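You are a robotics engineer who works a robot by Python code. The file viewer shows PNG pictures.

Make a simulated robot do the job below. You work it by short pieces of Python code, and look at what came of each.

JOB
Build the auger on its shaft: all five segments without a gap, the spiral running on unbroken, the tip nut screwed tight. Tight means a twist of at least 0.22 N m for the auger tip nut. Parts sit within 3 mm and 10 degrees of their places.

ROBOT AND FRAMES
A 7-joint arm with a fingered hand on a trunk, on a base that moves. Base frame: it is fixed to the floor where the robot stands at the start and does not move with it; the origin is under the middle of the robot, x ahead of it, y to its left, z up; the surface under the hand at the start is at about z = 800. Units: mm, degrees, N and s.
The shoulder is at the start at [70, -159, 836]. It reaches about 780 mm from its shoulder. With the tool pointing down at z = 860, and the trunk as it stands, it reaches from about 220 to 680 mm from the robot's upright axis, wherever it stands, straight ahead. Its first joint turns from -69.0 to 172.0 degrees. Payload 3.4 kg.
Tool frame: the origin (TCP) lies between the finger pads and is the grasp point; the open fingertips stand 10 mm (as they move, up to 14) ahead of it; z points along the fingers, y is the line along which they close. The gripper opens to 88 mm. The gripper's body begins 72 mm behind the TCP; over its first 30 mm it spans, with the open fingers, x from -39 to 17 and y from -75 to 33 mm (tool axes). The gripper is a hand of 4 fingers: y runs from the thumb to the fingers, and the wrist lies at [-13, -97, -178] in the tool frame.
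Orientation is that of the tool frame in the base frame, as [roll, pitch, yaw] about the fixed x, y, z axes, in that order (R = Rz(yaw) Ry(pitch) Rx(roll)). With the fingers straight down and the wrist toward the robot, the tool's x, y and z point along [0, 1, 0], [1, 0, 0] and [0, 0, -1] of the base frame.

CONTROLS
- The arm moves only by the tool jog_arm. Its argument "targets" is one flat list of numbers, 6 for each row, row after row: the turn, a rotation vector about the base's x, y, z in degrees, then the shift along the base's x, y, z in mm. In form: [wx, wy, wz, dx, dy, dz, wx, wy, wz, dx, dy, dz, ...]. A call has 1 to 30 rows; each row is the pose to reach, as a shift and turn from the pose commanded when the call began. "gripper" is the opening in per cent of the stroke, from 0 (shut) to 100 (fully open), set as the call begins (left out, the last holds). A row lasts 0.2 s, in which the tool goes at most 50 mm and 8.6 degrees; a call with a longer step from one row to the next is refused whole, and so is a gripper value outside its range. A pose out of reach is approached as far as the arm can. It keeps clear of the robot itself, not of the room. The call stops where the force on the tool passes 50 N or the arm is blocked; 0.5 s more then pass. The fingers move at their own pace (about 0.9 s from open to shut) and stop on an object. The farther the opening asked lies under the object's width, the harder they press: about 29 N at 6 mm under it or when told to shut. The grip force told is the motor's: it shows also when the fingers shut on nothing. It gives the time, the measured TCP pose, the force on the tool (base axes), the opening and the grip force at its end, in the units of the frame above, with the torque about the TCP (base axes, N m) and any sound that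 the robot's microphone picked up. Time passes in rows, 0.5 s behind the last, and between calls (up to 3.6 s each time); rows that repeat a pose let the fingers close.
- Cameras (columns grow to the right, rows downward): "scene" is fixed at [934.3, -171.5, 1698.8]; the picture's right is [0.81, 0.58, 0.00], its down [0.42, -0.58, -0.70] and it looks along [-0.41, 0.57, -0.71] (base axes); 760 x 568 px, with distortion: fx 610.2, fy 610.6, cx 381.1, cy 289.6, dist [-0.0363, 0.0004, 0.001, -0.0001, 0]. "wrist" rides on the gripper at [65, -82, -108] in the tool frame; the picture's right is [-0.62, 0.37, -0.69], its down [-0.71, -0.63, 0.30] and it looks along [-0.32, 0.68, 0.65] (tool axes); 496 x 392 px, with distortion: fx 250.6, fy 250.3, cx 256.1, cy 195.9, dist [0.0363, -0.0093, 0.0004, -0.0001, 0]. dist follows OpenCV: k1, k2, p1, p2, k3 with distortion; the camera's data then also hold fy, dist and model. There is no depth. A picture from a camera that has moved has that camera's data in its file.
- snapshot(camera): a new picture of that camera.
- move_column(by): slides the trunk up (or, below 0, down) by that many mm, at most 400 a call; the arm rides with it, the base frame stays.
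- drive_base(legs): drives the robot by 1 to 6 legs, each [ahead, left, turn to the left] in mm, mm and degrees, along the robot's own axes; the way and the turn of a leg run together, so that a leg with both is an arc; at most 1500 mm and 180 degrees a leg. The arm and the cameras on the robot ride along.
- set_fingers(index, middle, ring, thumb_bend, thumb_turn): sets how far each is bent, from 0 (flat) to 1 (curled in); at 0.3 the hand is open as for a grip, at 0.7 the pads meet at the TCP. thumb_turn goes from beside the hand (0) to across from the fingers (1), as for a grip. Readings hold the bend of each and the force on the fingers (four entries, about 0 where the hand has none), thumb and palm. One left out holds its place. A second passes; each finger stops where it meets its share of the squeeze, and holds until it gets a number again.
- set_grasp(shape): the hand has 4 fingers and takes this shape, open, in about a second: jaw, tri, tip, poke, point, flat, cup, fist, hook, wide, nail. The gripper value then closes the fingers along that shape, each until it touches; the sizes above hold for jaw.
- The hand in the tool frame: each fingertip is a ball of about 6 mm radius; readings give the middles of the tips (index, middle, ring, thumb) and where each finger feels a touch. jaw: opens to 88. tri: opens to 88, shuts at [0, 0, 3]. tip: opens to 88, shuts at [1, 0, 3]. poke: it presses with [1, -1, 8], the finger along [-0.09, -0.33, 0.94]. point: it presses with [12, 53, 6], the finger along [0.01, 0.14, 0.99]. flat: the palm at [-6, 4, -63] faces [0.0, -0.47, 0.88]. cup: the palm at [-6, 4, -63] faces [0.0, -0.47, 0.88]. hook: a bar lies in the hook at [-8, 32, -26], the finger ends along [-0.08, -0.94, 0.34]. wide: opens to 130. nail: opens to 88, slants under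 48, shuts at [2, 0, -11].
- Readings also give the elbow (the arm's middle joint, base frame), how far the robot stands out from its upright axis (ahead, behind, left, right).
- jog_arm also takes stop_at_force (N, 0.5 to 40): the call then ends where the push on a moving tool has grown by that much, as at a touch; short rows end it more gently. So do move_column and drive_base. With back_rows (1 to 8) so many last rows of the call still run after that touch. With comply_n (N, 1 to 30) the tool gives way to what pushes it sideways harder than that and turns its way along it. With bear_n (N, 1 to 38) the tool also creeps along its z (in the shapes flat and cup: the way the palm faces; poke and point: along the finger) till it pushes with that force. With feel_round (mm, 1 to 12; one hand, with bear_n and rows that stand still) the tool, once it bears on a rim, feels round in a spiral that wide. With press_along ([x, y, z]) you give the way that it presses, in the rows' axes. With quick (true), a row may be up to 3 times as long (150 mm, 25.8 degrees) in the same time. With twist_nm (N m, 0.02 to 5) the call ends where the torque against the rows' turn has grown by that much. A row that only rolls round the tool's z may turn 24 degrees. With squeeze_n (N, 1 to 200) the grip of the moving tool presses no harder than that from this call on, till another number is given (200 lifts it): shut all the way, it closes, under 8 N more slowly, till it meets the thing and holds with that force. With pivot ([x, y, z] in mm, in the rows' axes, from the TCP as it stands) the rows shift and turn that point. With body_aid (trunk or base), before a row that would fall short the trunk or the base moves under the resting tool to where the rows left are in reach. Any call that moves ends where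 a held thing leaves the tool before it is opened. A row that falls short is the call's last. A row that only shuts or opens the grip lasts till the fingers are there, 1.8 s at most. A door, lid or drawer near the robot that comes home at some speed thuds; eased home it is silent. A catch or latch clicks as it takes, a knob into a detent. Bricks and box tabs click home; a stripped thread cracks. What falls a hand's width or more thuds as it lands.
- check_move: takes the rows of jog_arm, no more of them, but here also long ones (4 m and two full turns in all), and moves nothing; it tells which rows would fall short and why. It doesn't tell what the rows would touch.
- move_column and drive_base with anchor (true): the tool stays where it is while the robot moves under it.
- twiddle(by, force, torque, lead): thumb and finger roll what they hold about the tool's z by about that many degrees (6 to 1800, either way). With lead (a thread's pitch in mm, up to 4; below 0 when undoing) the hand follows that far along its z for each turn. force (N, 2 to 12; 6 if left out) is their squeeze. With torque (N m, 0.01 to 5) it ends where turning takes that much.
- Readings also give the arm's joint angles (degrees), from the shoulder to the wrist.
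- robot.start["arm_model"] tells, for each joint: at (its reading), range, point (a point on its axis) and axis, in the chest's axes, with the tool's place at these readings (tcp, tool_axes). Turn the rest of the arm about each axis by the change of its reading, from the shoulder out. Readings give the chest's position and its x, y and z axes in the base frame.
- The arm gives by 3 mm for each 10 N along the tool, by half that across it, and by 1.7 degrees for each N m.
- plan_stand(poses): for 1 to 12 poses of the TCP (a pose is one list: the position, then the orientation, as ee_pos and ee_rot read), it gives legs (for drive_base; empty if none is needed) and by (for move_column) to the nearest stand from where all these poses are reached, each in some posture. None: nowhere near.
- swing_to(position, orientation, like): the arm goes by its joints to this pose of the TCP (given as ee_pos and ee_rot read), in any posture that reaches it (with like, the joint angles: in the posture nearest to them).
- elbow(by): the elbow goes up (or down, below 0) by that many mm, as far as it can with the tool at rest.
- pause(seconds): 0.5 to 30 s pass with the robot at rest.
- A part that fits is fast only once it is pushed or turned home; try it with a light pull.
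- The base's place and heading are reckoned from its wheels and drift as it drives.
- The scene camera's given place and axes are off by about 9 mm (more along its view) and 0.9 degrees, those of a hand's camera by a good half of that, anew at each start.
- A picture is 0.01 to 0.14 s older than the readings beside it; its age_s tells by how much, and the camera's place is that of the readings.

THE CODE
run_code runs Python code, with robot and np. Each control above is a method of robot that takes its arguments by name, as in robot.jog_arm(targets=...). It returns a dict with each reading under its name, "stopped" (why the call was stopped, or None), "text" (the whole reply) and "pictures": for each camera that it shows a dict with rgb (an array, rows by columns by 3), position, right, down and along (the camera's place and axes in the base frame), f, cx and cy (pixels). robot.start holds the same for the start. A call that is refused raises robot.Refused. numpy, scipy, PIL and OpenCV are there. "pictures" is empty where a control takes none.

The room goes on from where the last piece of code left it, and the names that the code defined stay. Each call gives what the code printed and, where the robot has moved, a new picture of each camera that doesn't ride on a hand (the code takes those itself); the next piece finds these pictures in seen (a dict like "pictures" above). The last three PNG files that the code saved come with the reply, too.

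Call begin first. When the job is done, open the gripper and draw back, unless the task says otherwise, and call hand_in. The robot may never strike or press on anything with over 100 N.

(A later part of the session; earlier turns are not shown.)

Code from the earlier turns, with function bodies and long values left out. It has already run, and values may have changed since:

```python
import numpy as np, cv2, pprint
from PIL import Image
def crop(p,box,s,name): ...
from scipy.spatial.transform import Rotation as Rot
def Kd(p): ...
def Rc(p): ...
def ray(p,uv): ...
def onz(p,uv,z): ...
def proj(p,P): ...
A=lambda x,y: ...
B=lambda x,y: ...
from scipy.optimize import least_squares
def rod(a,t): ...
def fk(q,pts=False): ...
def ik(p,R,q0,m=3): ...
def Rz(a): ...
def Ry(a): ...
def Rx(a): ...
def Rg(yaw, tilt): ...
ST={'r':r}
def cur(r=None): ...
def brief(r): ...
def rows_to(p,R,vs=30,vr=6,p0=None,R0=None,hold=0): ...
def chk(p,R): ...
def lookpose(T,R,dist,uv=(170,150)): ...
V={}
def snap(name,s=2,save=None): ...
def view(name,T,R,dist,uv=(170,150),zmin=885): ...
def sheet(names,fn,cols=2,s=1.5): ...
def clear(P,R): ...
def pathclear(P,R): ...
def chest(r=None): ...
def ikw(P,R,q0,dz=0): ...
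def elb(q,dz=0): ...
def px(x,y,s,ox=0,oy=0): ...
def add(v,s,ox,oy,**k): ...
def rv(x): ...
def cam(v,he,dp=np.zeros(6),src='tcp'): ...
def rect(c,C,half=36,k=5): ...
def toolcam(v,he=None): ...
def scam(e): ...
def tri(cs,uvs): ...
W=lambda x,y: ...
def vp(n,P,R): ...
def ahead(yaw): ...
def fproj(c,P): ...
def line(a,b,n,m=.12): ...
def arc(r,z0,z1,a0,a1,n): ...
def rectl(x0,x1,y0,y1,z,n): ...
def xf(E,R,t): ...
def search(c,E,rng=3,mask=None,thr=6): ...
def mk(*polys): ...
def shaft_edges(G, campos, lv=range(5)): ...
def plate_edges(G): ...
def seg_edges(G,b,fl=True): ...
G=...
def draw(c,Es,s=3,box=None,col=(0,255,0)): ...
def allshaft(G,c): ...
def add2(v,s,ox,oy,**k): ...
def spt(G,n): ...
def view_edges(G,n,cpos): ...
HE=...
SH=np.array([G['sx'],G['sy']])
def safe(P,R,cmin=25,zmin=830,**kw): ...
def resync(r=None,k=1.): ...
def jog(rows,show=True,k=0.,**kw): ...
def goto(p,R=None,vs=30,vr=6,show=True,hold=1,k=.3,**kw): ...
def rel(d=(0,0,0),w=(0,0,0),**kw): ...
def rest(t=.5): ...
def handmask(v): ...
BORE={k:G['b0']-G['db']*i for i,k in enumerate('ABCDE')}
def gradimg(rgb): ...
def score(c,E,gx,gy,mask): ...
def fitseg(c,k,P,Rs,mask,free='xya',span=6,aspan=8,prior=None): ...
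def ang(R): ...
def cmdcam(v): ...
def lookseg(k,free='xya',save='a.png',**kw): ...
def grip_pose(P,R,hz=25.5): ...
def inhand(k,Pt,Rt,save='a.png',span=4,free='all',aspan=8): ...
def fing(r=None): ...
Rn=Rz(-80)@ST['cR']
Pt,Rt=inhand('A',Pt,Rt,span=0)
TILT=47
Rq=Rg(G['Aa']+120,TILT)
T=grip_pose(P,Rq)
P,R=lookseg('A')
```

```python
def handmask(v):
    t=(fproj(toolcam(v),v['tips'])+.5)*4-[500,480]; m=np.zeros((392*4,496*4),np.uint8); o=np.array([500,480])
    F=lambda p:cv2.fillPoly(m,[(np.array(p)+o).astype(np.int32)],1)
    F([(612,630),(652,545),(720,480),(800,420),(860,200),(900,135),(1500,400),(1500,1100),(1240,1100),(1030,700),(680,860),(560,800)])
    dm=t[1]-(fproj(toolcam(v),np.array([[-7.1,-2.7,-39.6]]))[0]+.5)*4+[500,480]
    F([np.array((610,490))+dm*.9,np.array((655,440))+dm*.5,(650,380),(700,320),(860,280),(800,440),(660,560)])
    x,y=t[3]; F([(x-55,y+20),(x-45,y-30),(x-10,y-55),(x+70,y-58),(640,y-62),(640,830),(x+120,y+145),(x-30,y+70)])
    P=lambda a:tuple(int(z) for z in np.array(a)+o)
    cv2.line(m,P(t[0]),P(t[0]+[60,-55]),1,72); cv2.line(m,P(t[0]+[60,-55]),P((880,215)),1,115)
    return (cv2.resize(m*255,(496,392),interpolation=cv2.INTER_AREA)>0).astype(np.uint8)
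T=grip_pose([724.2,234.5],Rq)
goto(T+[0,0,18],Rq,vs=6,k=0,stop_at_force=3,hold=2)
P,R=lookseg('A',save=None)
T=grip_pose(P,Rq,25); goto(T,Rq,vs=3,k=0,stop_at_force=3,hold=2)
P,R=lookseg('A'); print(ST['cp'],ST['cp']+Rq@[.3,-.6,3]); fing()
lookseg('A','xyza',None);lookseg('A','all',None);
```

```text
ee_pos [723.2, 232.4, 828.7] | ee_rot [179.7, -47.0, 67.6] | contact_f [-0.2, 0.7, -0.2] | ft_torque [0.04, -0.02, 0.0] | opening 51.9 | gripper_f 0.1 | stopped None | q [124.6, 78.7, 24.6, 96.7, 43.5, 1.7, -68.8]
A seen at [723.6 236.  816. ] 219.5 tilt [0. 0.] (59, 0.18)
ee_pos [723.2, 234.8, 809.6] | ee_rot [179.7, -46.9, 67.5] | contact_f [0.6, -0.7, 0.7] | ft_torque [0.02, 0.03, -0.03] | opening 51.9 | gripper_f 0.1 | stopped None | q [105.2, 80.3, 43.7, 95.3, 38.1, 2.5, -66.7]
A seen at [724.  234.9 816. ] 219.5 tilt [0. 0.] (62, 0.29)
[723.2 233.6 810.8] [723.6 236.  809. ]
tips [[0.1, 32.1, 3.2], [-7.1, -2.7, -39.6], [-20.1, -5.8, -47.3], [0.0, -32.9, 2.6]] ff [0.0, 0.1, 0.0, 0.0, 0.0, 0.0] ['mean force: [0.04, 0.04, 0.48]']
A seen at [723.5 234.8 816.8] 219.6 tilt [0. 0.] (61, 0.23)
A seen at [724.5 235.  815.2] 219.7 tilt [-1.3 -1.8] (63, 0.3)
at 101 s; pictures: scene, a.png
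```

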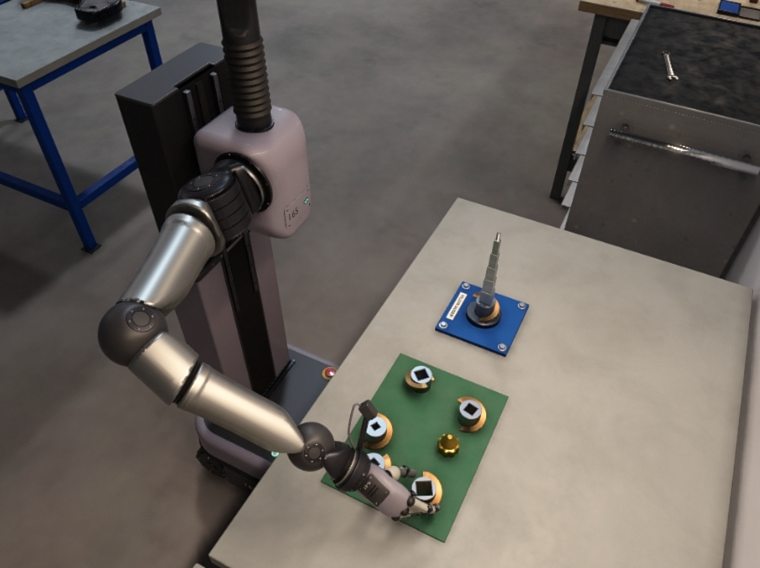

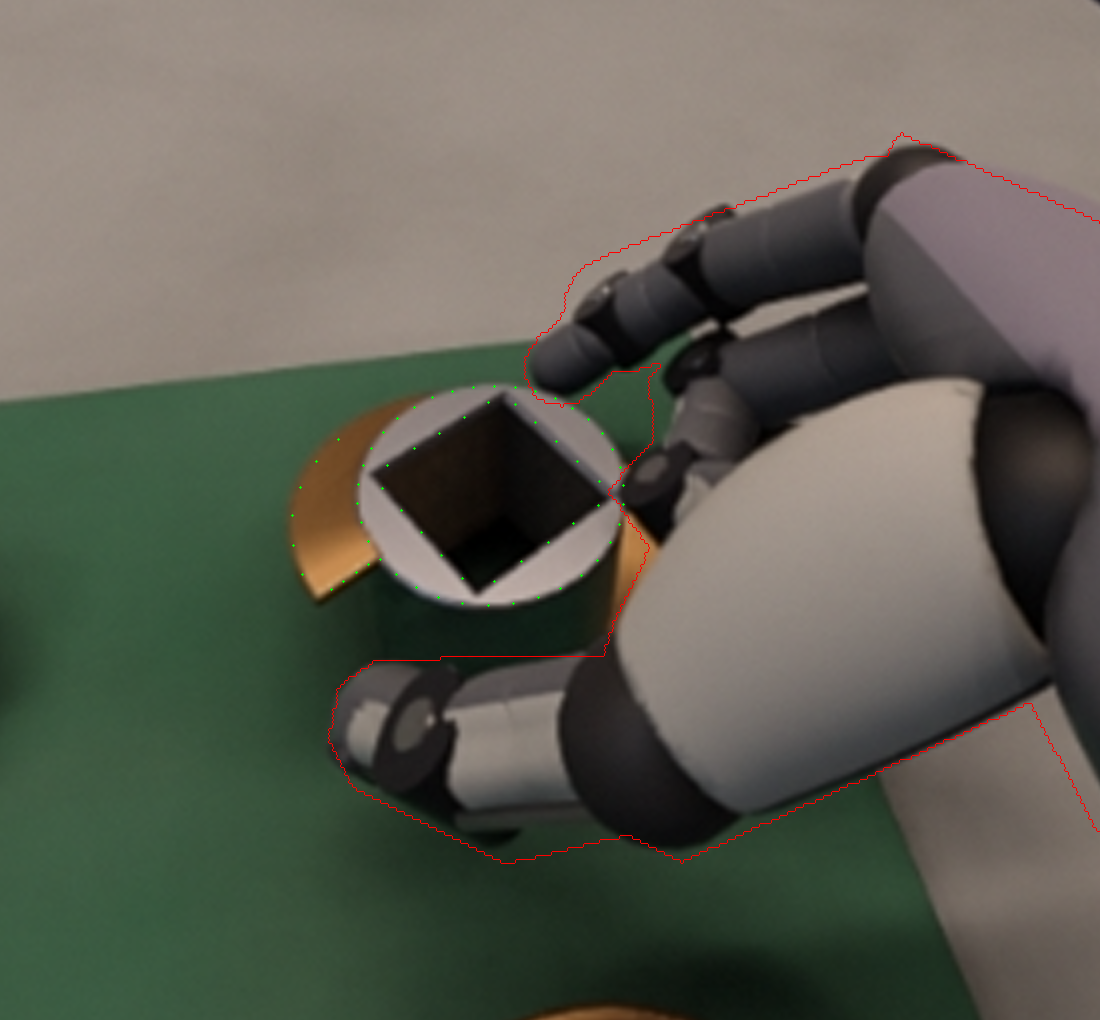

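```python
def fithand(v,k,Pt,Rt,span=0):
    """top-centre and axes of a held segment in the tool frame; bore sides only steer the angle"""
    c=toolcam(v);m=handmask(v)
    if span: Pt,Rt,_=fitseg(c,k,Pt,Rt,m,'xya',span=span)
    b=BORE[k]+.6
    E0=np.vstack([arc(G['Rh'],0,0,0,355,72),rectl(-b/2,b/2,-b/2,b/2,0,8),line([0,-G['Rh']-1,G['fz']],[0,-G['Rf']+1,G['fz']],5)])
    grp=np.r_[np.full(72,5),np.repeat(range(4),8),np.full(5,4)]; x=np.zeros(11)
    pose=lambda x:(Rt@rv(x[3:6]),Pt+Rt@x[:3])
    for rng in(3,2,1.5,1.5):
        u,n,ok=search(c,xf(E0,*pose(x)),rng,m,7)
        def f(z):
            R_,P_=pose(z)
            return np.r_[(((fproj(c,xf(E0,R_,P_)[:,:3])-u)*n).sum(1)+np.r_[z[6:],0][grp])[ok]/.25,z[:6]/[10,10,5,15,15,30],z[6:]/1.]
        s=least_squares(f,x,loss='cauchy'); x=s.x
    R_,P_=pose(x); return P_,R_,(int(ok.sum()),round(float(np.median(abs(s.fun[:-11]))*.25),2)),E0
def inhand(k,Pt,Rt,save='a.png',span=0):
    v=snap('last'); P,R,q,E0=fithand(v,k,Pt,Rt,span)
    Rw=ST['cR']@R; print(k,'in hand',P,'world top',ST['cp']+ST['cR']@P,'ang',round(ang(Rw),1),'lean',Rw[:2,2]*57.3,q)
    if save: Image.fromarray(draw(toolcam(v),xf(E0,R,P),4)[480:1500,500:1600]).save(save)
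    return P,R
rel([.3,-1,0],hold=2)
Pt=ST['cR'].T@([724,235,816]-ST['cp']); Rt=ST['cR'].T@R
Pt,Rt=inhand('A',Pt,Rt,None)
r=jog([[0]*6]*5,gripper=0,squeeze_n=20); fing()
Pt,Rt=inhand('A',Pt,Rt,None,3)
rel([0,0,15],vs=3,hold=3); fing()
Pt,Rt=inhand('A',Pt,Rt)
```

```text
ee_pos [723.3, 234.0, 810.5] | ee_rot [179.8, -47.2, 67.6] | contact_f [-0.2, 0.0, 0.2] | ft_torque [0.0, -0.02, -0.01] | opening 51.9 | gripper_f 0.1 | stopped None | q [105.9, 80.2, 43.0, 95.1, 38.4, 2.2, -66.8]
A in hand [ 4.8 -0.6 -2. ] world top [723.7 234.5 815.7] ang 219.0 lean [-0.4  0.1] (100, 0.07)
ee_pos [723.3, 233.6, 810.5] | ee_rot [179.8, -47.0, 67.6] | contact_f [-0.2, -0.6, 0.3] | ft_torque [-0.02, -0.01, -0.01] | opening 28.7 | gripper_f 19.5 | stopped None | q [106.2, 80.2, 42.6, 95.2, 38.5, 2.2, -66.9]
tips [[-0.9, 21.2, 3.4], [-7.6, -2.8, -49.3], [-21.3, -4.1, -54.6], [5.1, -23.0, 2.5]] ff [18.8, 0.0, 0.1, 0.0, 18.3, 0.0] ['mean force: [0.03, 0.06, 0.1]', 'touch: [[-1.3, 18.2, 3.0], -, -, [6.3, -20.2, 3.7]]']
A in hand [ 7.2  0.2 -1.8] world top [725.  235.8 817.3] ang 210.2 lean [ 3.8 -4. ] (80, 0.11)
ee_pos [722.4, 233.1, 826.5] | ee_rot [179.8, -47.0, 67.6] | contact_f [0.2, -0.2, -1.3] | ft_torque [0.02, 0.0, 0.03] | opening 28.6 | gripper_f 20.1 | stopped None | q [122.0, 79.2, 27.5, 96.9, 42.1, 2.3, -68.1]
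tips [[-0.9, 21.2, 3.4], [-7.6, -2.8, -49.3], [-21.3, -3.2, -54.8], [0.7, -23.3, 3.0]] ff [20.4, 0.0, 0.1, 0.0, 20.2, 0.0] ['mean force: [-0.16, 0.14, -1.75]', 'touch: [[-1.2, 18.1, 3.1], -, -, [1.2, -19.7, 3.6]]']
A in hand [ 4.9  0.1 -1.3] world top [724.4 234.7 830.3] ang 215.4 lean [ 1.1 -0.9] (80, 0.08)
at 106 s; pictures: scene, a.png
```

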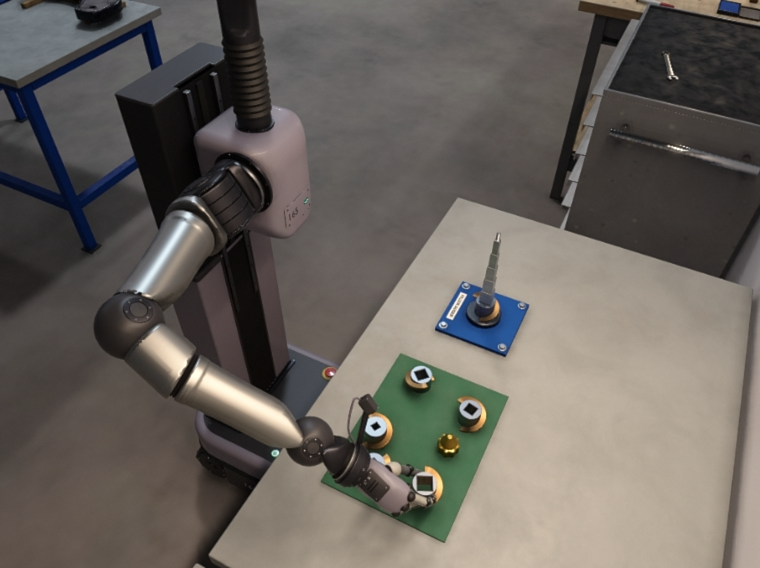

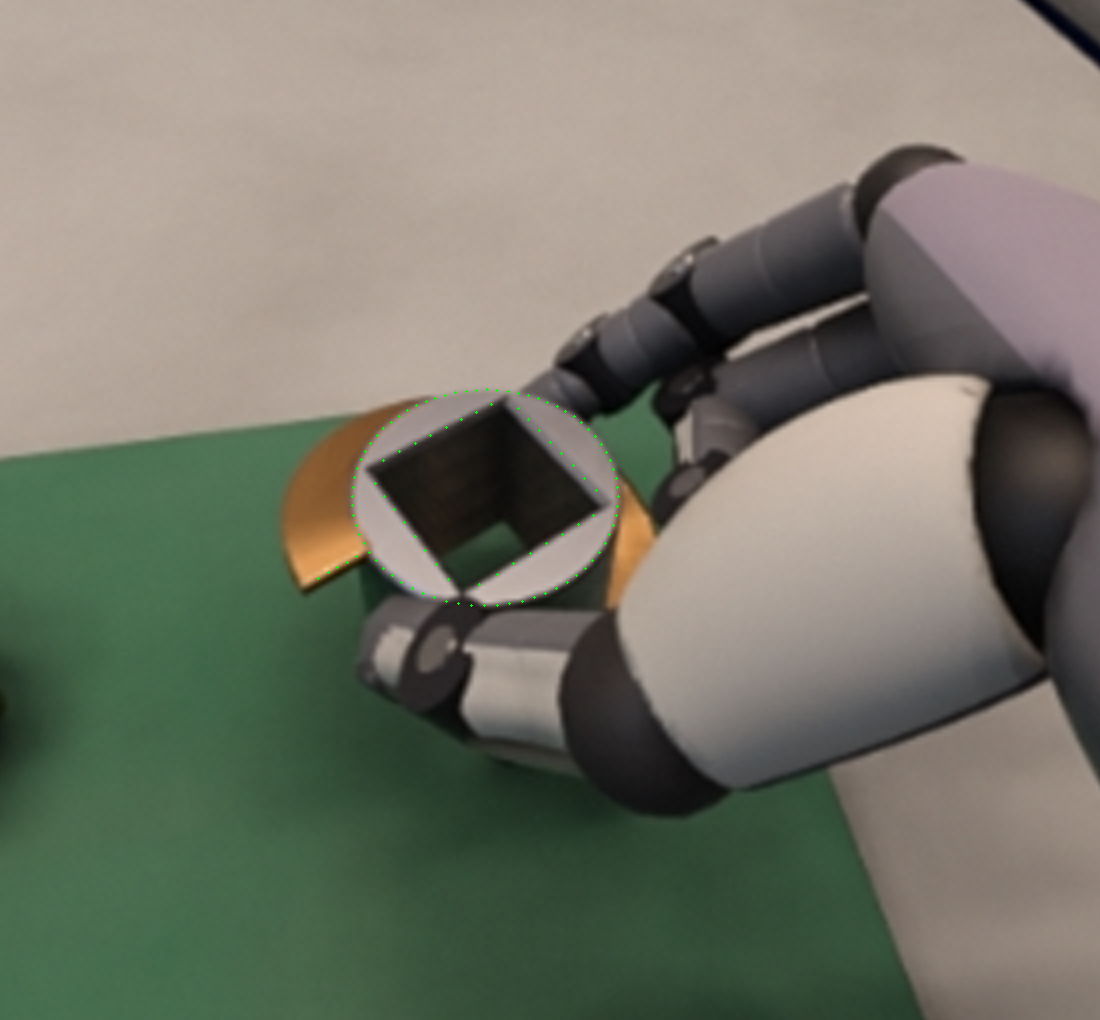

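```python
for i in range(3):
    rest(1.5); fing(); Pt,Rt=inhand('A',Pt,Rt,None)
```

```text
tips [[0.0, 21.1, 3.6], [-7.6, -2.8, -49.3], [-21.3, -3.2, -54.8], [-0.4, -23.4, 1.7]] ff [20.2, 0.0, 0.1, 0.1, 20.1, 0.0] ['mean force: [-0.14, -0.06, -1.84]', 'touch: [[-0.9, 17.5, 3.3], -, -, [-0.3, -19.7, 3.5]]']
A in hand [ 4.  -0.2 -1.4] world top [724.  234.2 829.7] ang 218.2 lean [-0.8  0.9] (83, 0.06)
tips [[0.0, 21.1, 3.6], [-7.6, -2.8, -49.3], [-21.3, -3.2, -54.8], [-0.6, -24.8, 1.4]] ff [19.9, 0.0, 0.1, 0.0, 19.9, 0.1] ['mean force: [0.01, -0.25, -1.81]', 'touch: [[0.3, 18.5, 2.8], -, -, [-0.4, -20.7, 2.6]]']
A in hand [ 4.6 -0.2 -1.4] world top [724.1 234.5 830.1] ang 217.1 lean [ 0.1 -0. ] (86, 0.07)
tips [[0.0, 21.1, 3.6], [-7.6, -2.8, -49.3], [-21.3, -3.2, -54.8], [-0.6, -24.8, 1.4]] ff [19.8, 0.0, 0.0, 0.0, 19.8, 0.0] ['mean force: [0.1, -0.06, -1.57]', 'touch: [[-0.1, 18.2, 2.5], -, -, [0.3, -19.4, 3.3]]']
A in hand [ 4.5 -0.2 -1.4] world top [724.1 234.5 830.1] ang 217.1 lean [ 0.1 -0. ] (86, 0.07)
at 111 s; pictures: scene
```

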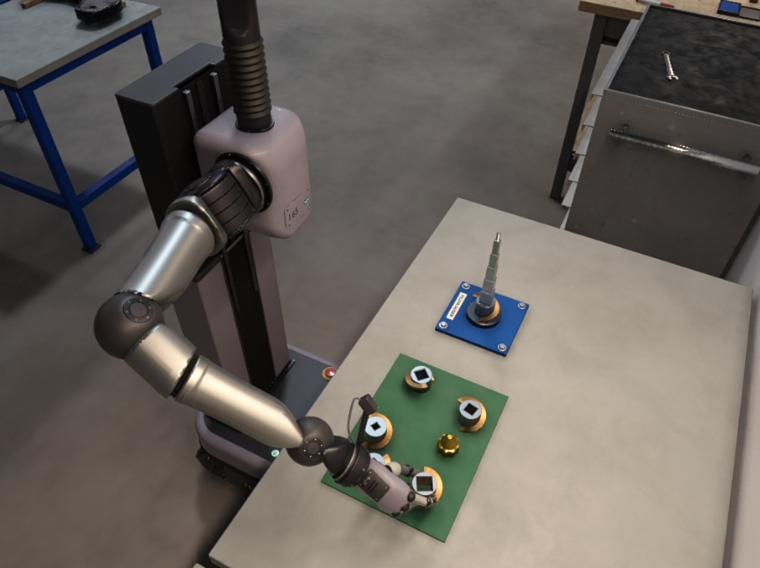

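```python
def seg_target(Ptop,L,Pt,Rt,level=1.):
    R=Rz(L)@Rt.T; return np.array(Ptop,float)-R@Pt,R
def carry(P,R,**kw):
    t=chk(P,R)
    if 'would fall short' in t: raise RuntimeError(t[:300])
    r=goto(P,R,**{**dict(vs=14,vr=3,hold=2),**kw}); fing(); return r
LA={k:(G['sa']+180-90*i)%360 for i,k in enumerate('ABCDE')}; print(LA)
T,Rq=seg_target([G['sx'],G['sy'],1060],LA['A'],Pt,Rt); print(T,Rot.from_matrix(Rq).as_euler('xyz',degrees=True))
carry(ST['cp']+[0,0,60],ST['cR'])
carry([690,450,1050],ST['cR'])
Pt,Rt=inhand('A',Pt,Rt,None)
T,Rq=seg_target([G['sx'],G['sy'],1062],LA['A'],Pt,Rt)
carry([680,500,T[2]],ST['cR'])
carry(T,Rq)
Pt,Rt=inhand('A',Pt,Rt,None); crop(V['last'],(0,0,496,392),3,'a.png')
```

```text
{'A': np.float64(189.45136614655155), 'B': np.float64(99.45136614655155), 'C': np.float64(9.45136614655155), 'D': np.float64(279.45136614655155), 'E': np.float64(189.45136614655155)}
[ 605.5  630.2 1055.7] [179.9 -47.   39.9]
ee_pos [722.0, 234.7, 885.9] | ee_rot [179.9, -47.0, 67.5] | contact_f [0.2, 0.6, -2.1] | ft_torque [-0.02, 0.02, -0.01] | opening 28.6 | gripper_f 19.8 | stopped None | q [153.8, 69.5, -3.3, 101.8, 49.1, 0.1, -64.3]
tips [[0.0, 21.1, 3.6], [-7.6, -2.8, -49.3], [-21.3, -3.2, -54.8], [-0.6, -24.8, 1.4]] ff [19.7, 0.0, 0.0, 0.1, 19.7, 0.1] ['mean force: [-0.64, -0.59, -1.42]', 'touch: [[-0.2, 17.8, 2.7], -, -, [-0.2, -19.7, 2.9]]']
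ee_pos [691.5, 450.4, 1050.3] | ee_rot [179.9, -47.0, 67.5] | contact_f [0.5, 0.0, -1.9] | ft_torque [-0.01, 0.02, 0.03] | opening 28.6 | gripper_f 19.9 | stopped None | q [155.3, 48.3, 29.1, 120.2, 63.9, 31.7, -46.3]
tips [[0.0, 21.1, 3.6], [-7.6, -2.8, -49.3], [-21.3, -3.2, -54.8], [0.2, -22.6, 2.0]] ff [19.8, 0.0, 0.0, 0.0, 19.7, 0.0] ['mean force: [0.33, 0.0, -1.72]', 'touch: [[0.4, 17.6, 3.1], -, -, [0.2, -20.4, 3.0]]']
A in hand [ 4.2 -0.1 -1.2] world top [ 691.1  452.  1053.9] ang 218.0 lean [ 0.4 -0.7] (81, 0.09)
ee_pos [682.1, 499.2, 1057.6] | ee_rot [179.8, -47.0, 67.6] | contact_f [-0.3, 0.8, -2.0] | ft_torque [-0.03, 0.02, -0.01] | opening 28.6 | gripper_f 20.4 | stopped None | q [151.8, 40.3, 35.8, 119.8, 63.1, 35.3, -37.3]
tips [[0.0, 21.1, 3.6], [-7.6, -2.8, -49.3], [-21.3, -3.2, -54.8], [0.2, -22.6, 2.0]] ff [19.7, 0.0, 0.0, 0.0, 19.6, 0.1] ['mean force: [0.09, 0.18, -1.81]', 'touch: [[-0.2, 17.4, 3.1], -, -, [0.0, -20.5, 3.1]]']
ee_pos [604.0, 630.3, 1057.5] | ee_rot [179.4, -46.7, 39.5] | contact_f [-0.8, 0.0, -2.2] | ft_torque [0.0, -0.01, -0.01] | opening 28.6 | gripper_f 19.9 | stopped None | q [148.7, 2.5, 57.1, 111.0, 85.1, 71.7, -2.2]
tips [[0.0, 21.1, 3.6], [-7.6, -2.8, -49.3], [-21.3, -3.2, -54.8], [0.2, -22.6, 2.0]] ff [19.6, 0.1, 0.0, 0.0, 19.4, 0.0] ['mean force: [0.34, 0.42, -2.03]', 'touch: [[0.2, 17.7, 3.0], -, -, [-0.3, -19.6, 2.3]]']
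A in hand [ 4.3 -0.1 -1.4] world top [ 606.4  631.7 1062. ] ang 189.4 lean [-0.1  0.4] (81, 0.06)
at 121 s; pictures: scene, a.png
```

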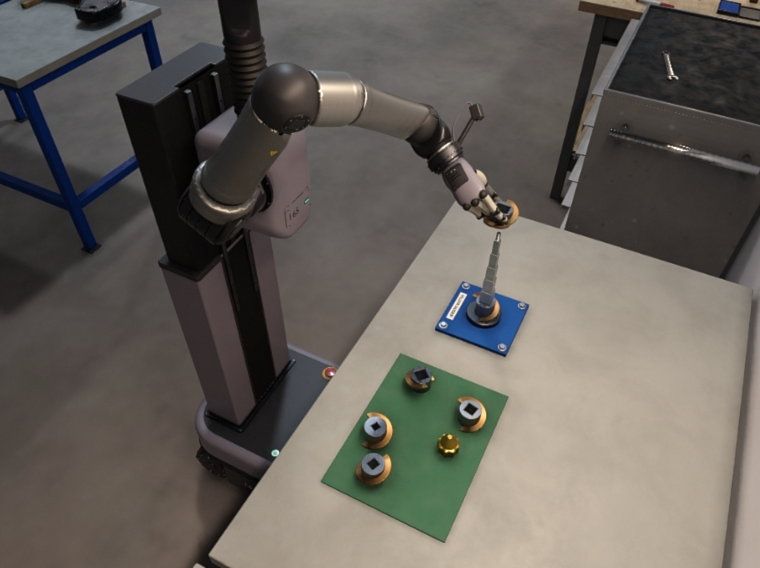

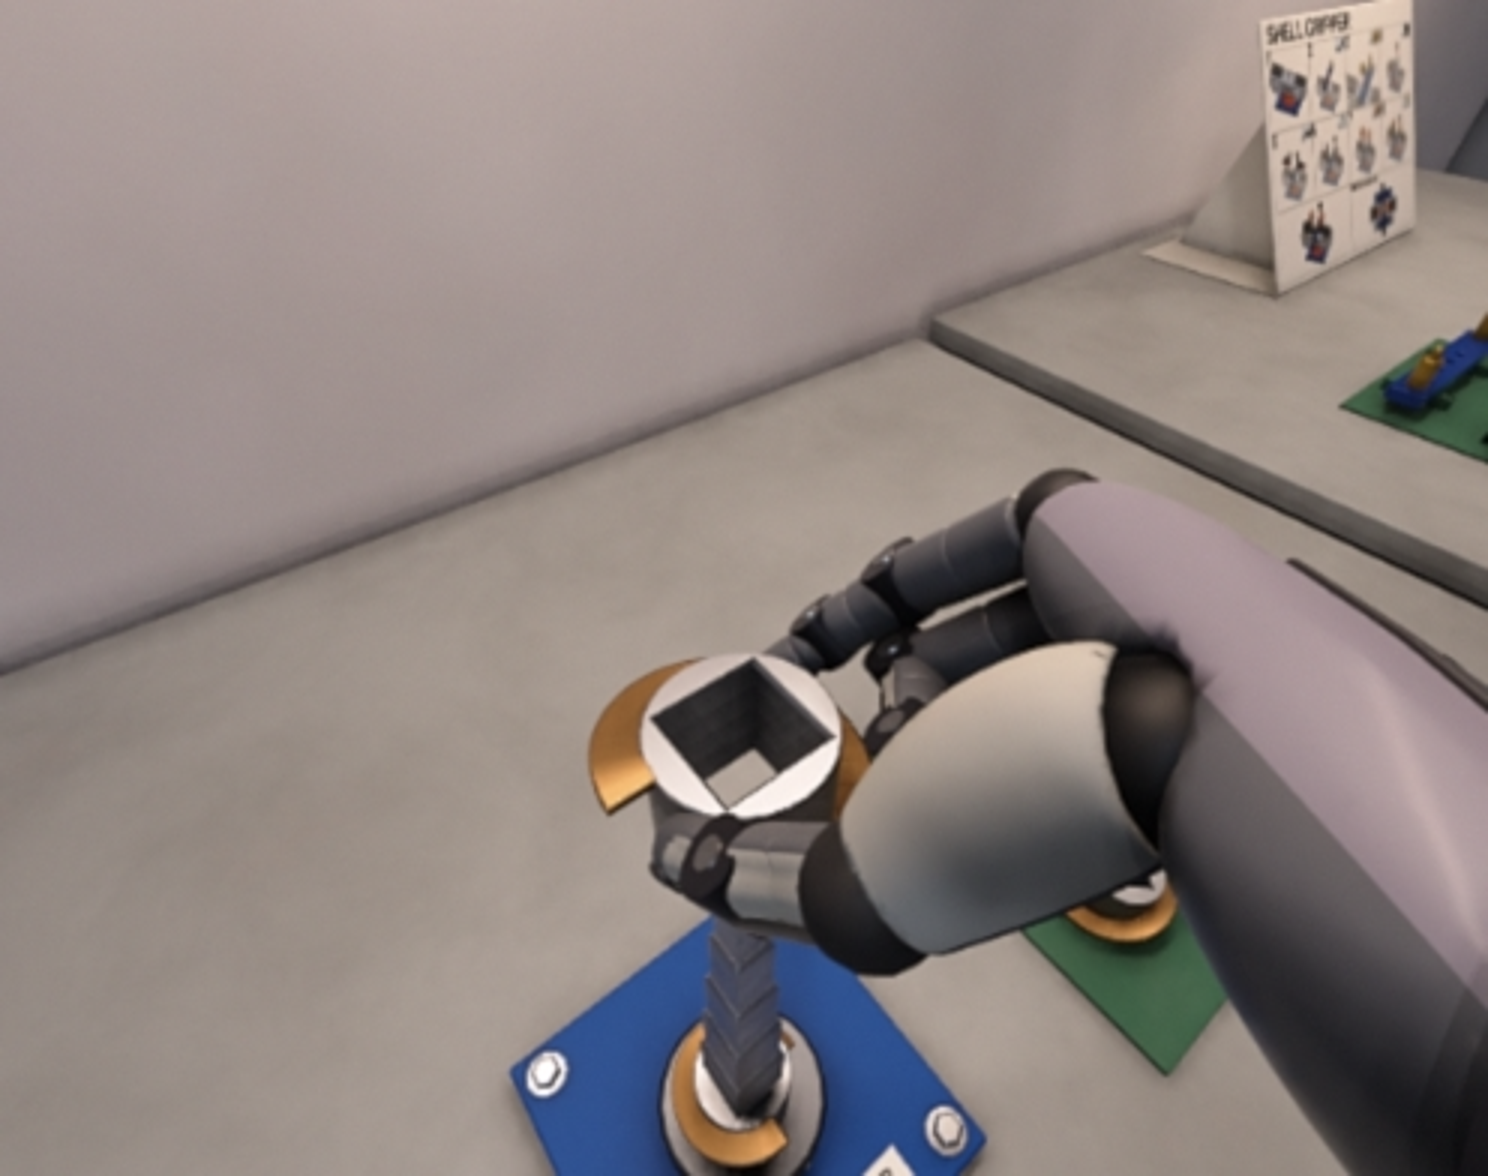

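```python
def segmask(v,Pt,Rt):
    E=np.vstack([arc(30,0,-33,270,0,40)*[1,1,1,0,0,0] if False else arc(30,-32,1,0,270,40),arc(20,0,0,0,350,20),arc(20,-32,-32,0,350,20)])
    u=fproj(toolcam(v),xf(E,Rt,Pt)[:,:3]); m=np.zeros((392,496),np.uint8); cv2.fillConvexPoly(m,cv2.convexHull(u.astype(np.int32)),1); return cv2.dilate(m,np.ones((5,5),np.uint8))
def locate(v,Pt=None,Rt=None,first=0,extra=None):
    """true tool pose in the shaft model's frame, from the picture"""
    u0=dict(v);u0['tcp']=ST['cp'].copy();u0['R']=ST['cR'].copy();c=cam(u0,HE);m=handmask(v)
    l=Rz(-G['sa'])@(c['position']-[G['sx'],G['sy'],G['sz']]);ph=G['ph'];pz=G['pz']
    Wd=lambda E:xf(E,Rz(G['sa']),[G['sx'],G['sy'],G['sz']])
    Es=Wd(shaft_edges(G,c['position'],range(first,5))) if first<5 else np.zeros((0,6))
    Ep=[rectl(G['lx0'],G['lx1'],-G['ly'],G['ly'],pz,7)]
    for sg in(1,-1):
        if sg*l[0]<ph: Ep.append(line([sg*ph,-ph,pz],[sg*ph,ph,pz],14,.04))
        if sg*l[1]<ph: Ep.append(line([-ph,sg*ph,pz],[ph,sg*ph,pz],14,.04))
    Ep=Wd(np.vstack(Ep)); m2=m.copy(); ztop=0
    if Pt is not None: m2|=segmask(v,Pt,Rt); ztop=(ST['cp']+ST['cR']@Pt)[2]
    m3=m2.copy(); body_=[arc(31,pz,pz,0,350,20),arc(31,32*first,32*first,0,350,20)]
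    for E in (body_,[arc(17,0,0,0,350,12),arc(9,176,176,0,350,12)]):
        cv2.fillConvexPoly(m3,cv2.convexHull(np.clip(fproj(c,Wd(np.vstack(E))[:,:3]),-2000,2000).astype(np.int32)),1)
    groups=[(Es[Es[:,2]>ztop+2],m),(Es[Es[:,2]<=ztop+2],m2),(Ep,m3)]; groups=[g for g in groups if len(g[0])]
    E=np.vstack([g[0] for g in groups]); dp=np.zeros(6)
    for rng in(4,2.5,1.5):
        c=cam(u0,HE,dp); M=[search(c,g[0],rng,g[1],6) for g in groups]; u,n,ok=[np.concatenate([a[i] for a in M]) for i in range(3)]
        s=least_squares(lambda d:np.r_[((fproj(cam(u0,HE,d),E[:,:3])-u)*n).sum(1)[ok]/.35,d/[1.5,1.5,1,.3,.3,.3]],dp,loss='soft_l1'); dp=s.x
    return dp,cam(u0,HE,dp),E[ok],(int(ok.sum()),round(float(np.median(abs(s.fun[:-6]))*.35),2))
def measure(k,save='a.png',span=0):
    global Pt,Rt
    v=snap('last'); i='ABCDE'.index(k)
    P,R,q,E0=fithand2(v,k,Pt,Rt); Pt,Rt=P,R
    dp,c,E,q2=locate(v,Pt,Rt,i); Rw=rv(dp[3:])@ST['cR']; top=ST['cp']+dp[:3]+Rw@Pt; Rs=Rw@Rt; bot=top-32*Rs[:,2]
    e=dict(top=top-[G['sx'],G['sy'],0],bot=bot-[G['sx'],G['sy'],0],da=(ang(Rs)-LA[k]+180)%360-180,Rs=Rs)
    print(k,'top',e['top'],'bot',e['bot'],'da %.1f'%e['da'],'lean',Rs[:2,2]*57.3,'| Pt',Pt,'dp',dp,q,q2)
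    if save: Image.fromarray(draw(c,np.vstack([E,xf(E0,Rs,top)]),3)[:,200:1150]).save(save)
    return e
def fithand2(v,k,Pt,Rt):
    # mask what the shaft hides above the segment
    global handmask
    hm=handmask; m=hm(v); top=ST['cp']+ST['cR']@Pt; tipz=G['sz']+G['tz']
    if np.linalg.norm(top[:2]-SH)<8 and top[2]<tipz+15:
        c=cmdcam(v); z=min(top[2],tipz)-G['sz']; lv=int(np.clip(z//32,0,5)); h=(G['w0']-G['dw']*lv)/2+.5
        E=np.vstack([rectl(-h,h,-h,h,z-(0 if z<G['tz'] else 10),2),rectl(-h,h,-h,h,max(z,min(32*(lv+1),G['tz'])),2),rectl(-5,5,-5,5,G['tz'],2)])
        E[:,:2]*=1.12
        u=fproj(c,xf(E,Rz(G['sa']),[top[0],top[1],G['sz']])[:,:3]); cv2.fillConvexPoly(m,cv2.convexHull(np.clip(u,-2000,2000).astype(np.int32)),1)
    handmask=lambda v:m
    try: return fithand(v,k,Pt,Rt)
    finally: handmask=hm
def align(e,dz=0,g=1.,lean=1.,**kw):
    # turn about the segment's middle, put that middle on the shaft's axis
    w=Rot.from_matrix(Rz(ang(e['Rs'])-e['da'])@e['Rs'].T).as_rotvec()*57.3*[lean,lean,1]*g
    mid=ST['cR']@(Pt-16*Rt[:,2]); off=(e['top']+e['bot'])/2; off[2]=0
    d=-off*g+mid-rv(w)@mid+[0,0,dz]
    return rel(d,w,**{**dict(vs=2,vr=1,hold=2,stop_at_force=4),**kw})
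def down(ztop,vs=4,f=3.5,**kw):
    dz=ztop-(ST['cp']+ST['cR']@Pt)[2]; r=rel([0,0,dz],vs=vs,hold=2,stop_at_force=f,**kw); fing(); return r
e=measure('A',None)
print(chk(ST['cp']+[0,0,-200],ST['cR']))
r=down(1000)
e=measure('A')
```

```text
A top [  -4.8    2.7 1059.6] bot [  -4.4    2.3 1027.6] da -0.1 lean [-0.8  0.8] | Pt [ 4.3 -0.1 -1.4] dp [-4.3  2.7 -2.4 -0.3 -0.7 -0. ] (81, 0.06) (64, 0.15)
every row is in reach
fingertips at the last pose, as now bent (base frame): [[621.0, 616.0, 856.0], [573.0, 607.0, 887.0], [562.0, 599.0, 881.0], [593.0, 650.0, 857.0]]
ee_pos [605.7, 630.4, 996.5] | ee_rot [179.2, -46.7, 39.6] | contact_f [0.1, -0.1, -3.0] | ft_torque [-0.01, 0.0, 0.0] | opening 28.6 | gripper_f 20.1 | stopped None | q [143.2, -2.2, 52.7, 113.6, 78.2, 69.9, 8.4]
tips [[0.0, 21.1, 3.6], [-7.6, -2.8, -49.3], [-21.3, -3.2, -54.8], [0.2, -22.6, 2.0]] ff [19.5, 0.1, 0.1, 0.1, 19.5, 0.0] ['mean force: [-0.04, -0.37, -2.14]', 'touch: [[0.0, 18.0, 3.7], -, -, [-0.4, -19.5, 2.8]]']
A top [ -1.4   1.5 998.2] bot [ -1.3   1.3 966.2] da -0.4 lean [-0.2  0.3] | Pt [ 4.4 -0.2 -1.4] dp [-0.8  1.4 -1.8 -0.3 -0.4 -0. ] (82, 0.06) (49, 0.11)
at 125 s; pictures: scene, a.png
```

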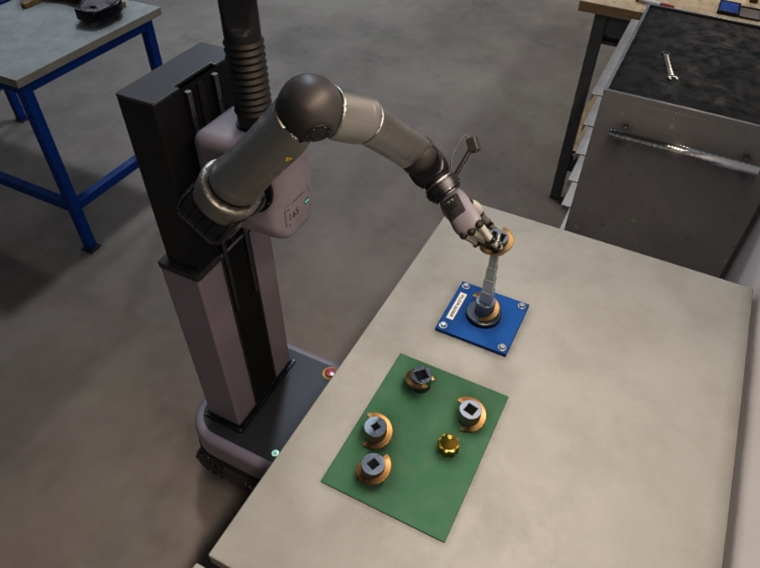

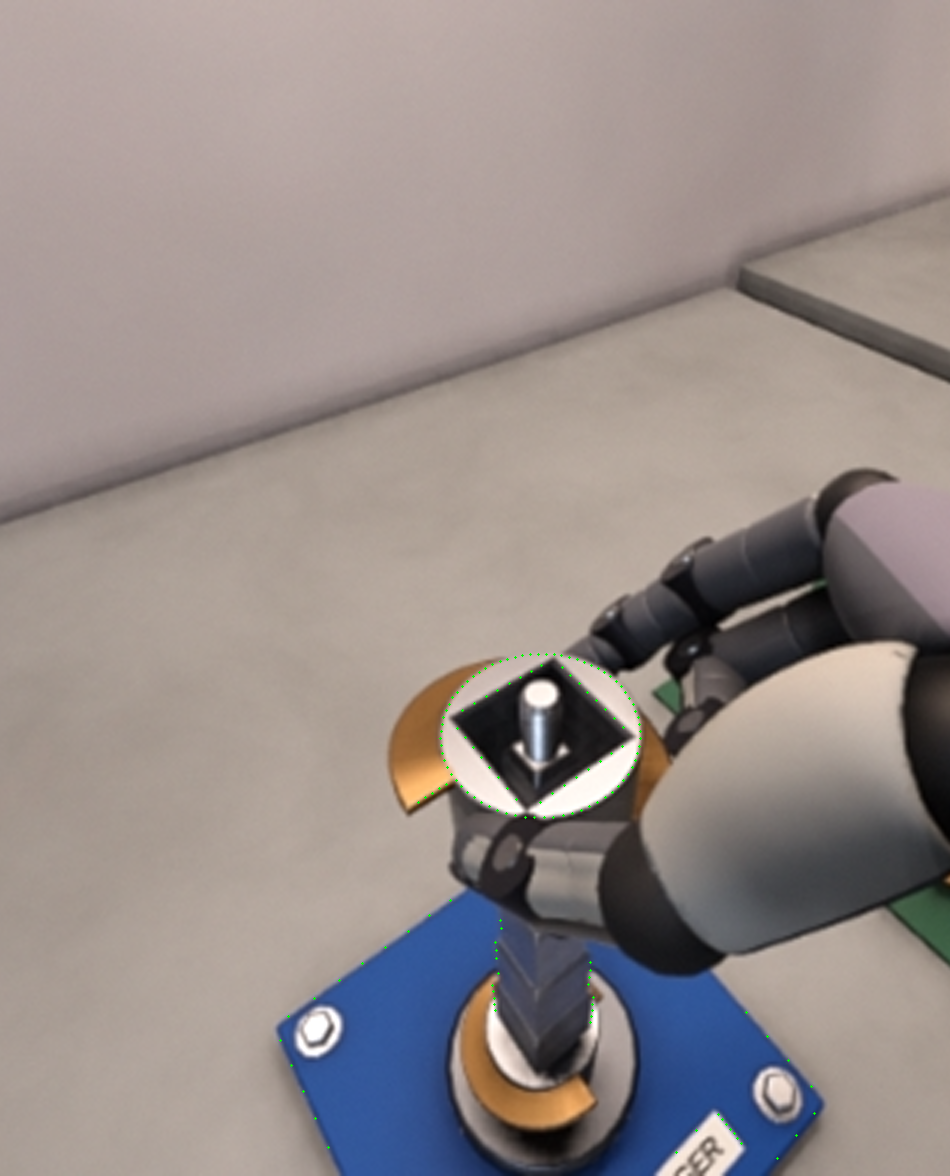

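```python
r=down(938)
e=measure('A',None)
if not r['stopped']:
    align(e); e=measure('A',None)
    r=down(905,vs=3); e=measure('A')
```

```text
ee_pos [604.1, 631.8, 934.0] | ee_rot [179.2, -46.7, 39.6] | contact_f [0.1, -0.4, -1.5] | ft_torque [0.01, -0.01, 0.02] | opening 28.6 | gripper_f 20.6 | stopped None | q [136.1, -7.8, 48.2, 113.5, 71.6, 69.4, 18.1]
tips [[0.0, 21.1, 3.6], [-7.6, -2.8, -49.3], [-21.3, -3.2, -54.8], [0.2, -22.6, 2.0]] ff [19.2, 0.1, 0.0, 0.1, 19.4, 0.0] ['mean force: [-0.09, 0.24, -1.79]', 'touch: [[0.3, 18.8, 3.1], -, -, [-0.4, -20.7, 3.0]]']
A top [ -1.    1.9 937.6] bot [ -0.6   1.8 905.6] da -1.0 lean [-0.6  0.1] | Pt [ 4.5 -0.  -1.3] dp [-0.7  1.8 -0.5 -0.1 -0.3 -0. ] (66, 0.05) (49, 0.1)
ee_pos [606.7, 629.6, 934.5] | ee_rot [179.6, -46.0, 40.4] | contact_f [0.3, -0.3, -1.7] | ft_torque [0.03, 0.01, -0.03] | opening 28.6 | gripper_f 20.3 | stopped None | q [136.3, -6.9, 47.8, 114.1, 70.8, 68.3, 17.1]
A top [ -0.2  -0.5 936.4] bot [ -0.1  -1.6 904.4] da 1.8 lean [-0.2  2. ] | Pt [ 3.9 -0.1 -1.3] dp [-0.4  1.4 -1.2 -0.5 -0.3  0.1] (68, 0.06) (49, 0.1)
ee_pos [607.6, 629.5, 902.8] | ee_rot [179.5, -46.2, 40.4] | contact_f [0.4, -0.2, -2.8] | ft_torque [0.0, 0.02, 0.04] | opening 28.6 | gripper_f 20.0 | stopped None | q [131.8, -9.9, 45.1, 113.0, 67.2, 68.4, 21.8]
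tips [[0.0, 21.1, 3.6], [-7.6, -2.8, -49.3], [-21.3, -3.2, -54.8], [0.8, -23.2, 2.0]] ff [19.6, 0.1, 0.0, 0.0, 19.7, 0.1] ['mean force: [-0.08, -0.09, -1.91]', 'touch: [[-0.4, 17.7, 3.3], -, -, [0.7, -20.2, 2.6]]']
A top [  0.6  -0.2 903.9] bot [  0.7  -1.  872. ] da 0.8 lean [-0.3  1.4] | Pt [ 4.2 -0.  -1.2] dp [ 0.1  1.7 -1.2 -0.5 -0.3  0.1] (61, 0.07) (59, 0.13)
at 132 s; pictures: scene, a.png
```

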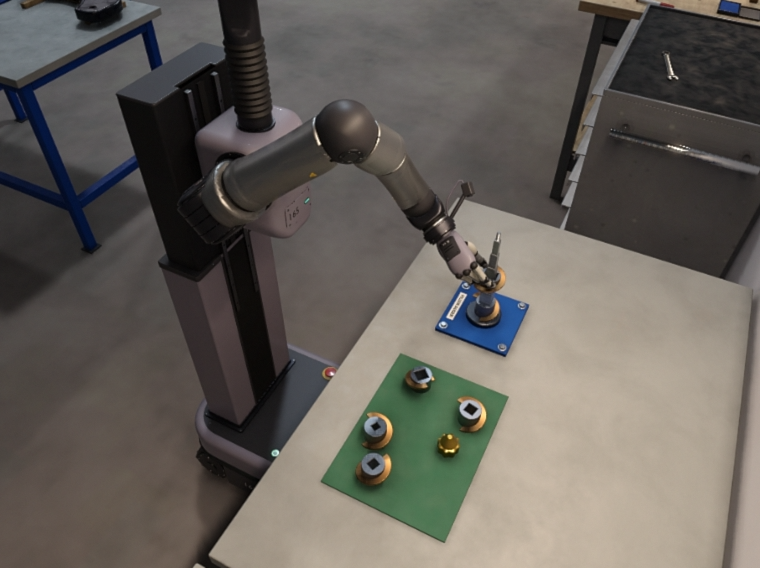

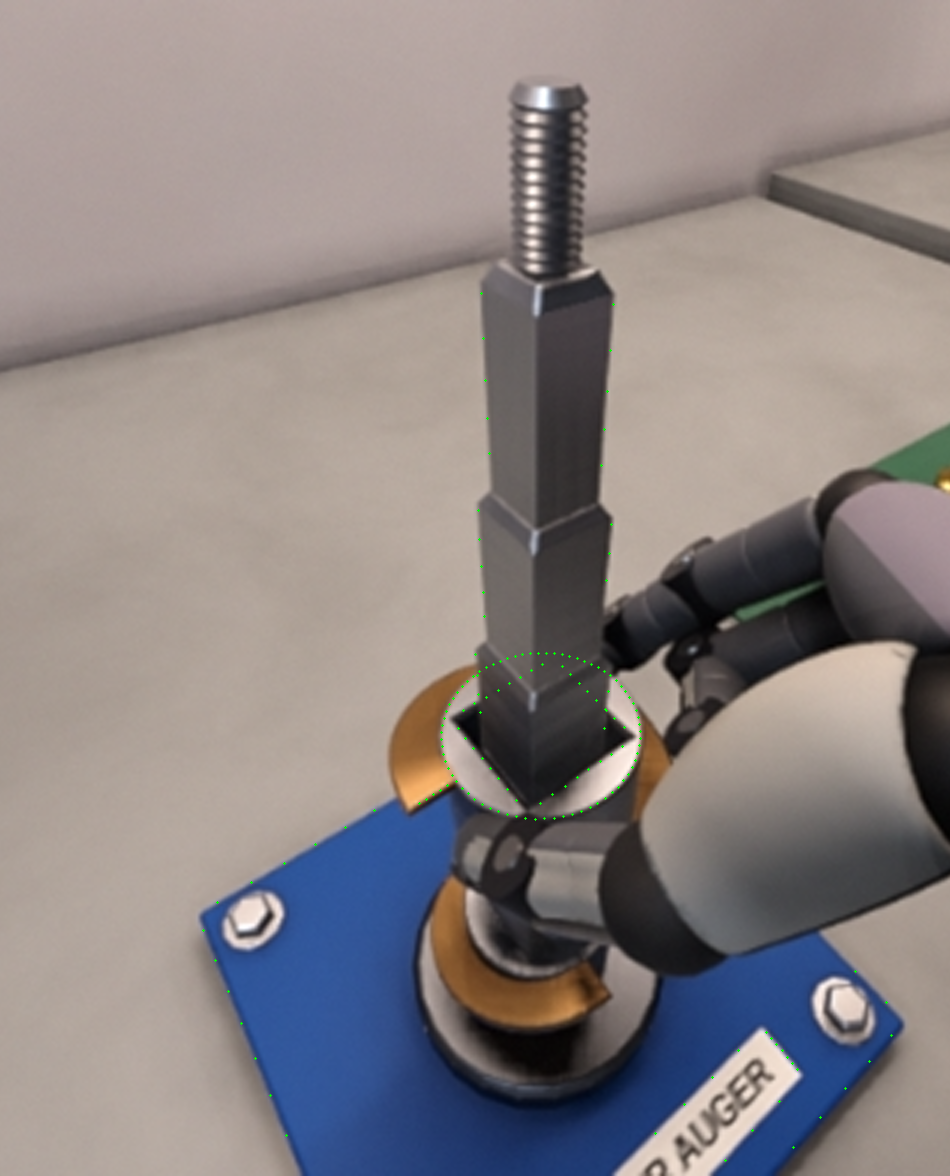

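```python
align(e,g=.7)
r=down(861,vs=1.5,f=5)
rest(); fing(); e=measure('A')
```

```text
ee_pos [606.2, 629.1, 901.4] | ee_rot [-178.6, -46.8, 38.5] | contact_f [0.3, 0.6, -1.7] | ft_torque [0.0, 0.01, 0.0] | opening 28.6 | gripper_f 20.1 | stopped None | q [131.7, -9.4, 45.2, 113.2, 67.0, 68.3, 23.0]
ee_pos [606.5, 629.4, 861.3] | ee_rot [-179.0, -46.6, 38.8] | contact_f [1.7, 0.4, 0.9] | ft_torque [-0.06, -0.05, -0.04] | opening 28.7 | gripper_f 20.4 | stopped stopped in row 30: the force on the tool changed by as much as was asked; the commanded pose now lies on the row's line, as far along as the tool got | q [122.5, -10.3, 43.6, 110.7, 60.6, 72.4, 26.4]
tips [[0.0, 21.1, 3.6], [-7.6, -2.8, -49.3], [-21.3, -3.2, -54.8], [0.8, -23.2, 2.0]] ff [20.4, 0.1, 0.0, 0.0, 18.6, 0.1] ['touch: [[-0.1, 18.9, 3.9], -, -, [0.2, -19.8, 2.3]]']
tips [[0.0, 21.1, 3.6], [-7.6, -2.8, -49.3], [-21.3, -3.2, -54.8], [0.8, -23.2, 2.0]] ff [20.7, 0.0, 0.0, 0.0, 18.5, 0.0] ['mean force: [2.35, -0.23, 0.76]', 'touch: [[0.1, 18.1, 2.7], -, -, [0.1, -20.3, 2.7]]']
A top [  0.1  -0.4 864.4] bot [  1.   -0.8 832.4] da 0.0 lean [-1.6  0.8] | Pt [ 5.1 -0.2 -1.7] dp [-0.1  1.1 -1.8 -0.2 -0.4  0. ] (57, 0.05) (71, 0.17)
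at 141 s; pictures: scene, a.png
```

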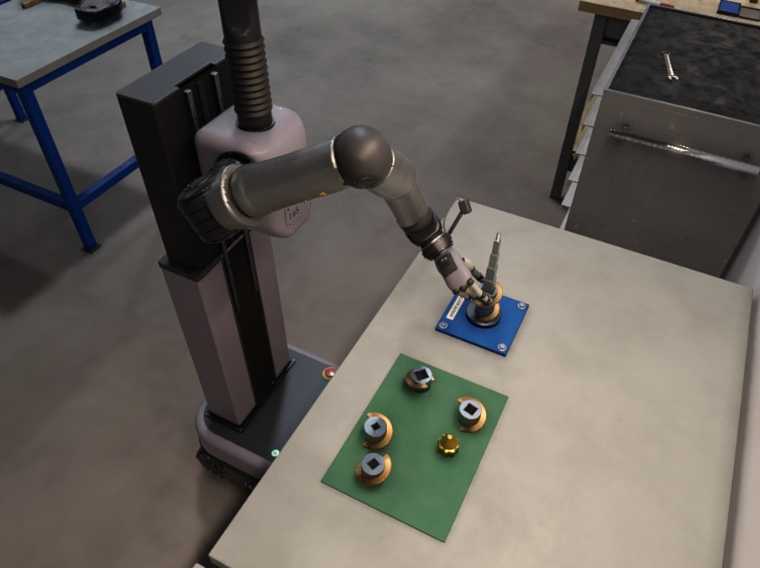

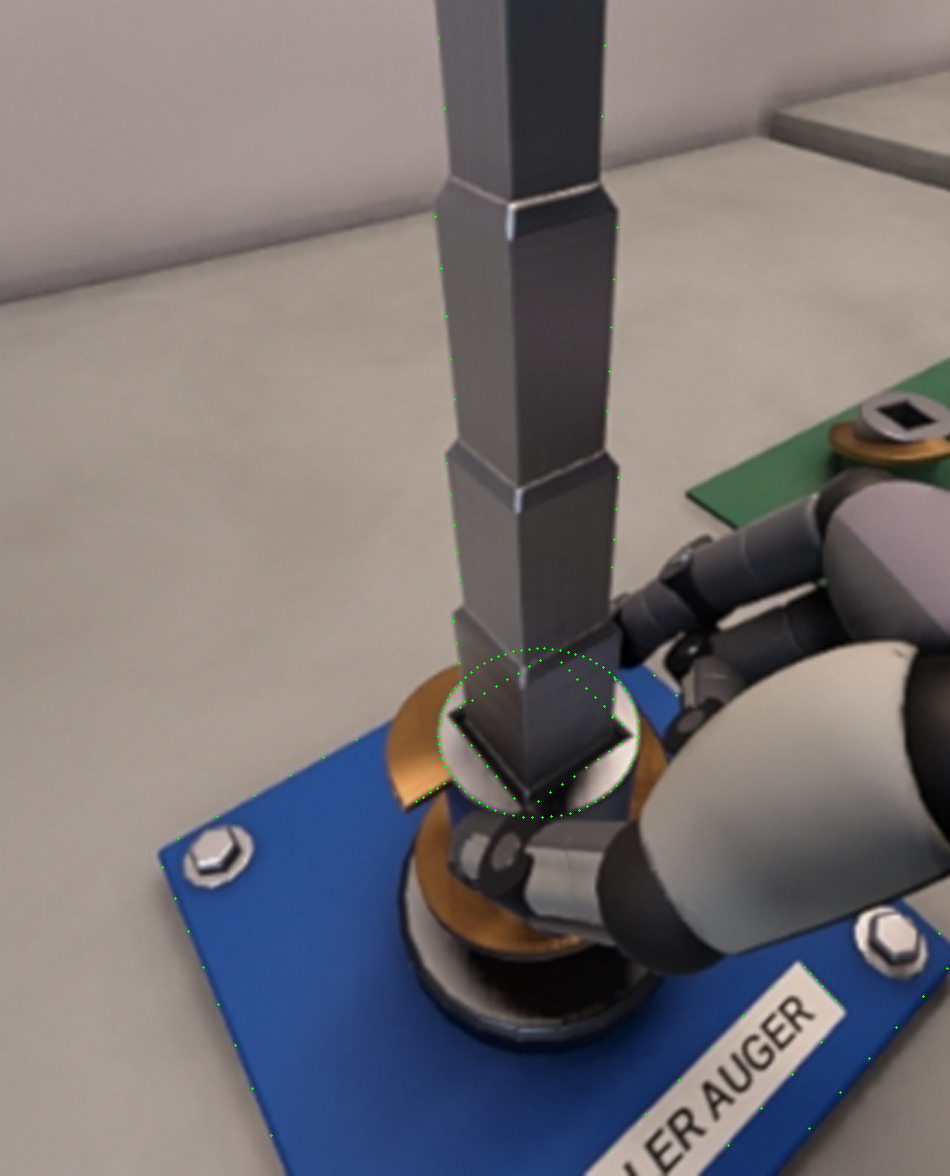

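```python
def release(g=64,back=60,up=25):
    r=jog([[0]*6]*3,gripper=g); fing()
    a=ST['cR'][:,2]*[1,1,0]; a/=np.linalg.norm(a)
    rel([0,0,3],stop_at_force=4,show=False)
    return rel(-a*back+[0,0,up],vs=5,stop_at_force=4,hold=2)
release()
safe([580,560,900],Rg(-20,45),hold=2)
v=snap('chkA'); crop(v,(80,150,280,392),5,'a.png')
```

```text
ee_pos [604.2, 629.0, 861.2] | ee_rot [-178.9, -46.7, 38.7] | contact_f [-0.4, 0.6, 0.4] | ft_torque [0.02, 0.02, -0.02] | opening 58.9 | gripper_f 0.2 | stopped None | q [122.5, -10.2, 43.7, 110.9, 60.6, 72.3, 26.4]
tips [[-0.4, 34.1, 3.8], [-7.1, -3.4, -39.7], [-21.4, -5.5, -46.3], [0.5, -34.8, 3.1]] ff [0.0, 0.1, 0.0, 0.0, 0.0, 0.1] ['mean force: [0.69, -0.12, 0.19]']
ee_pos [560.3, 590.4, 889.7] | ee_rot [-178.9, -46.7, 38.7] | contact_f [0.7, 0.8, 1.4] | ft_torque [-0.01, 0.02, -0.05] | opening 58.9 | gripper_f 0.1 | stopped None | q [130.1, -5.3, 47.3, 126.3, 62.0, 76.8, 31.9]
ee_pos [582.0, 560.5, 899.0] | ee_rot [179.9, -45.0, 70.0] | contact_f [0.6, -0.1, 0.1] | ft_torque [0.02, 0.01, -0.04] | opening 58.9 | gripper_f 0.0 | stopped None | q [137.7, 13.1, 29.8, 136.3, 21.9, 53.1, 22.1]
at 148 s; pictures: scene, a.png
```

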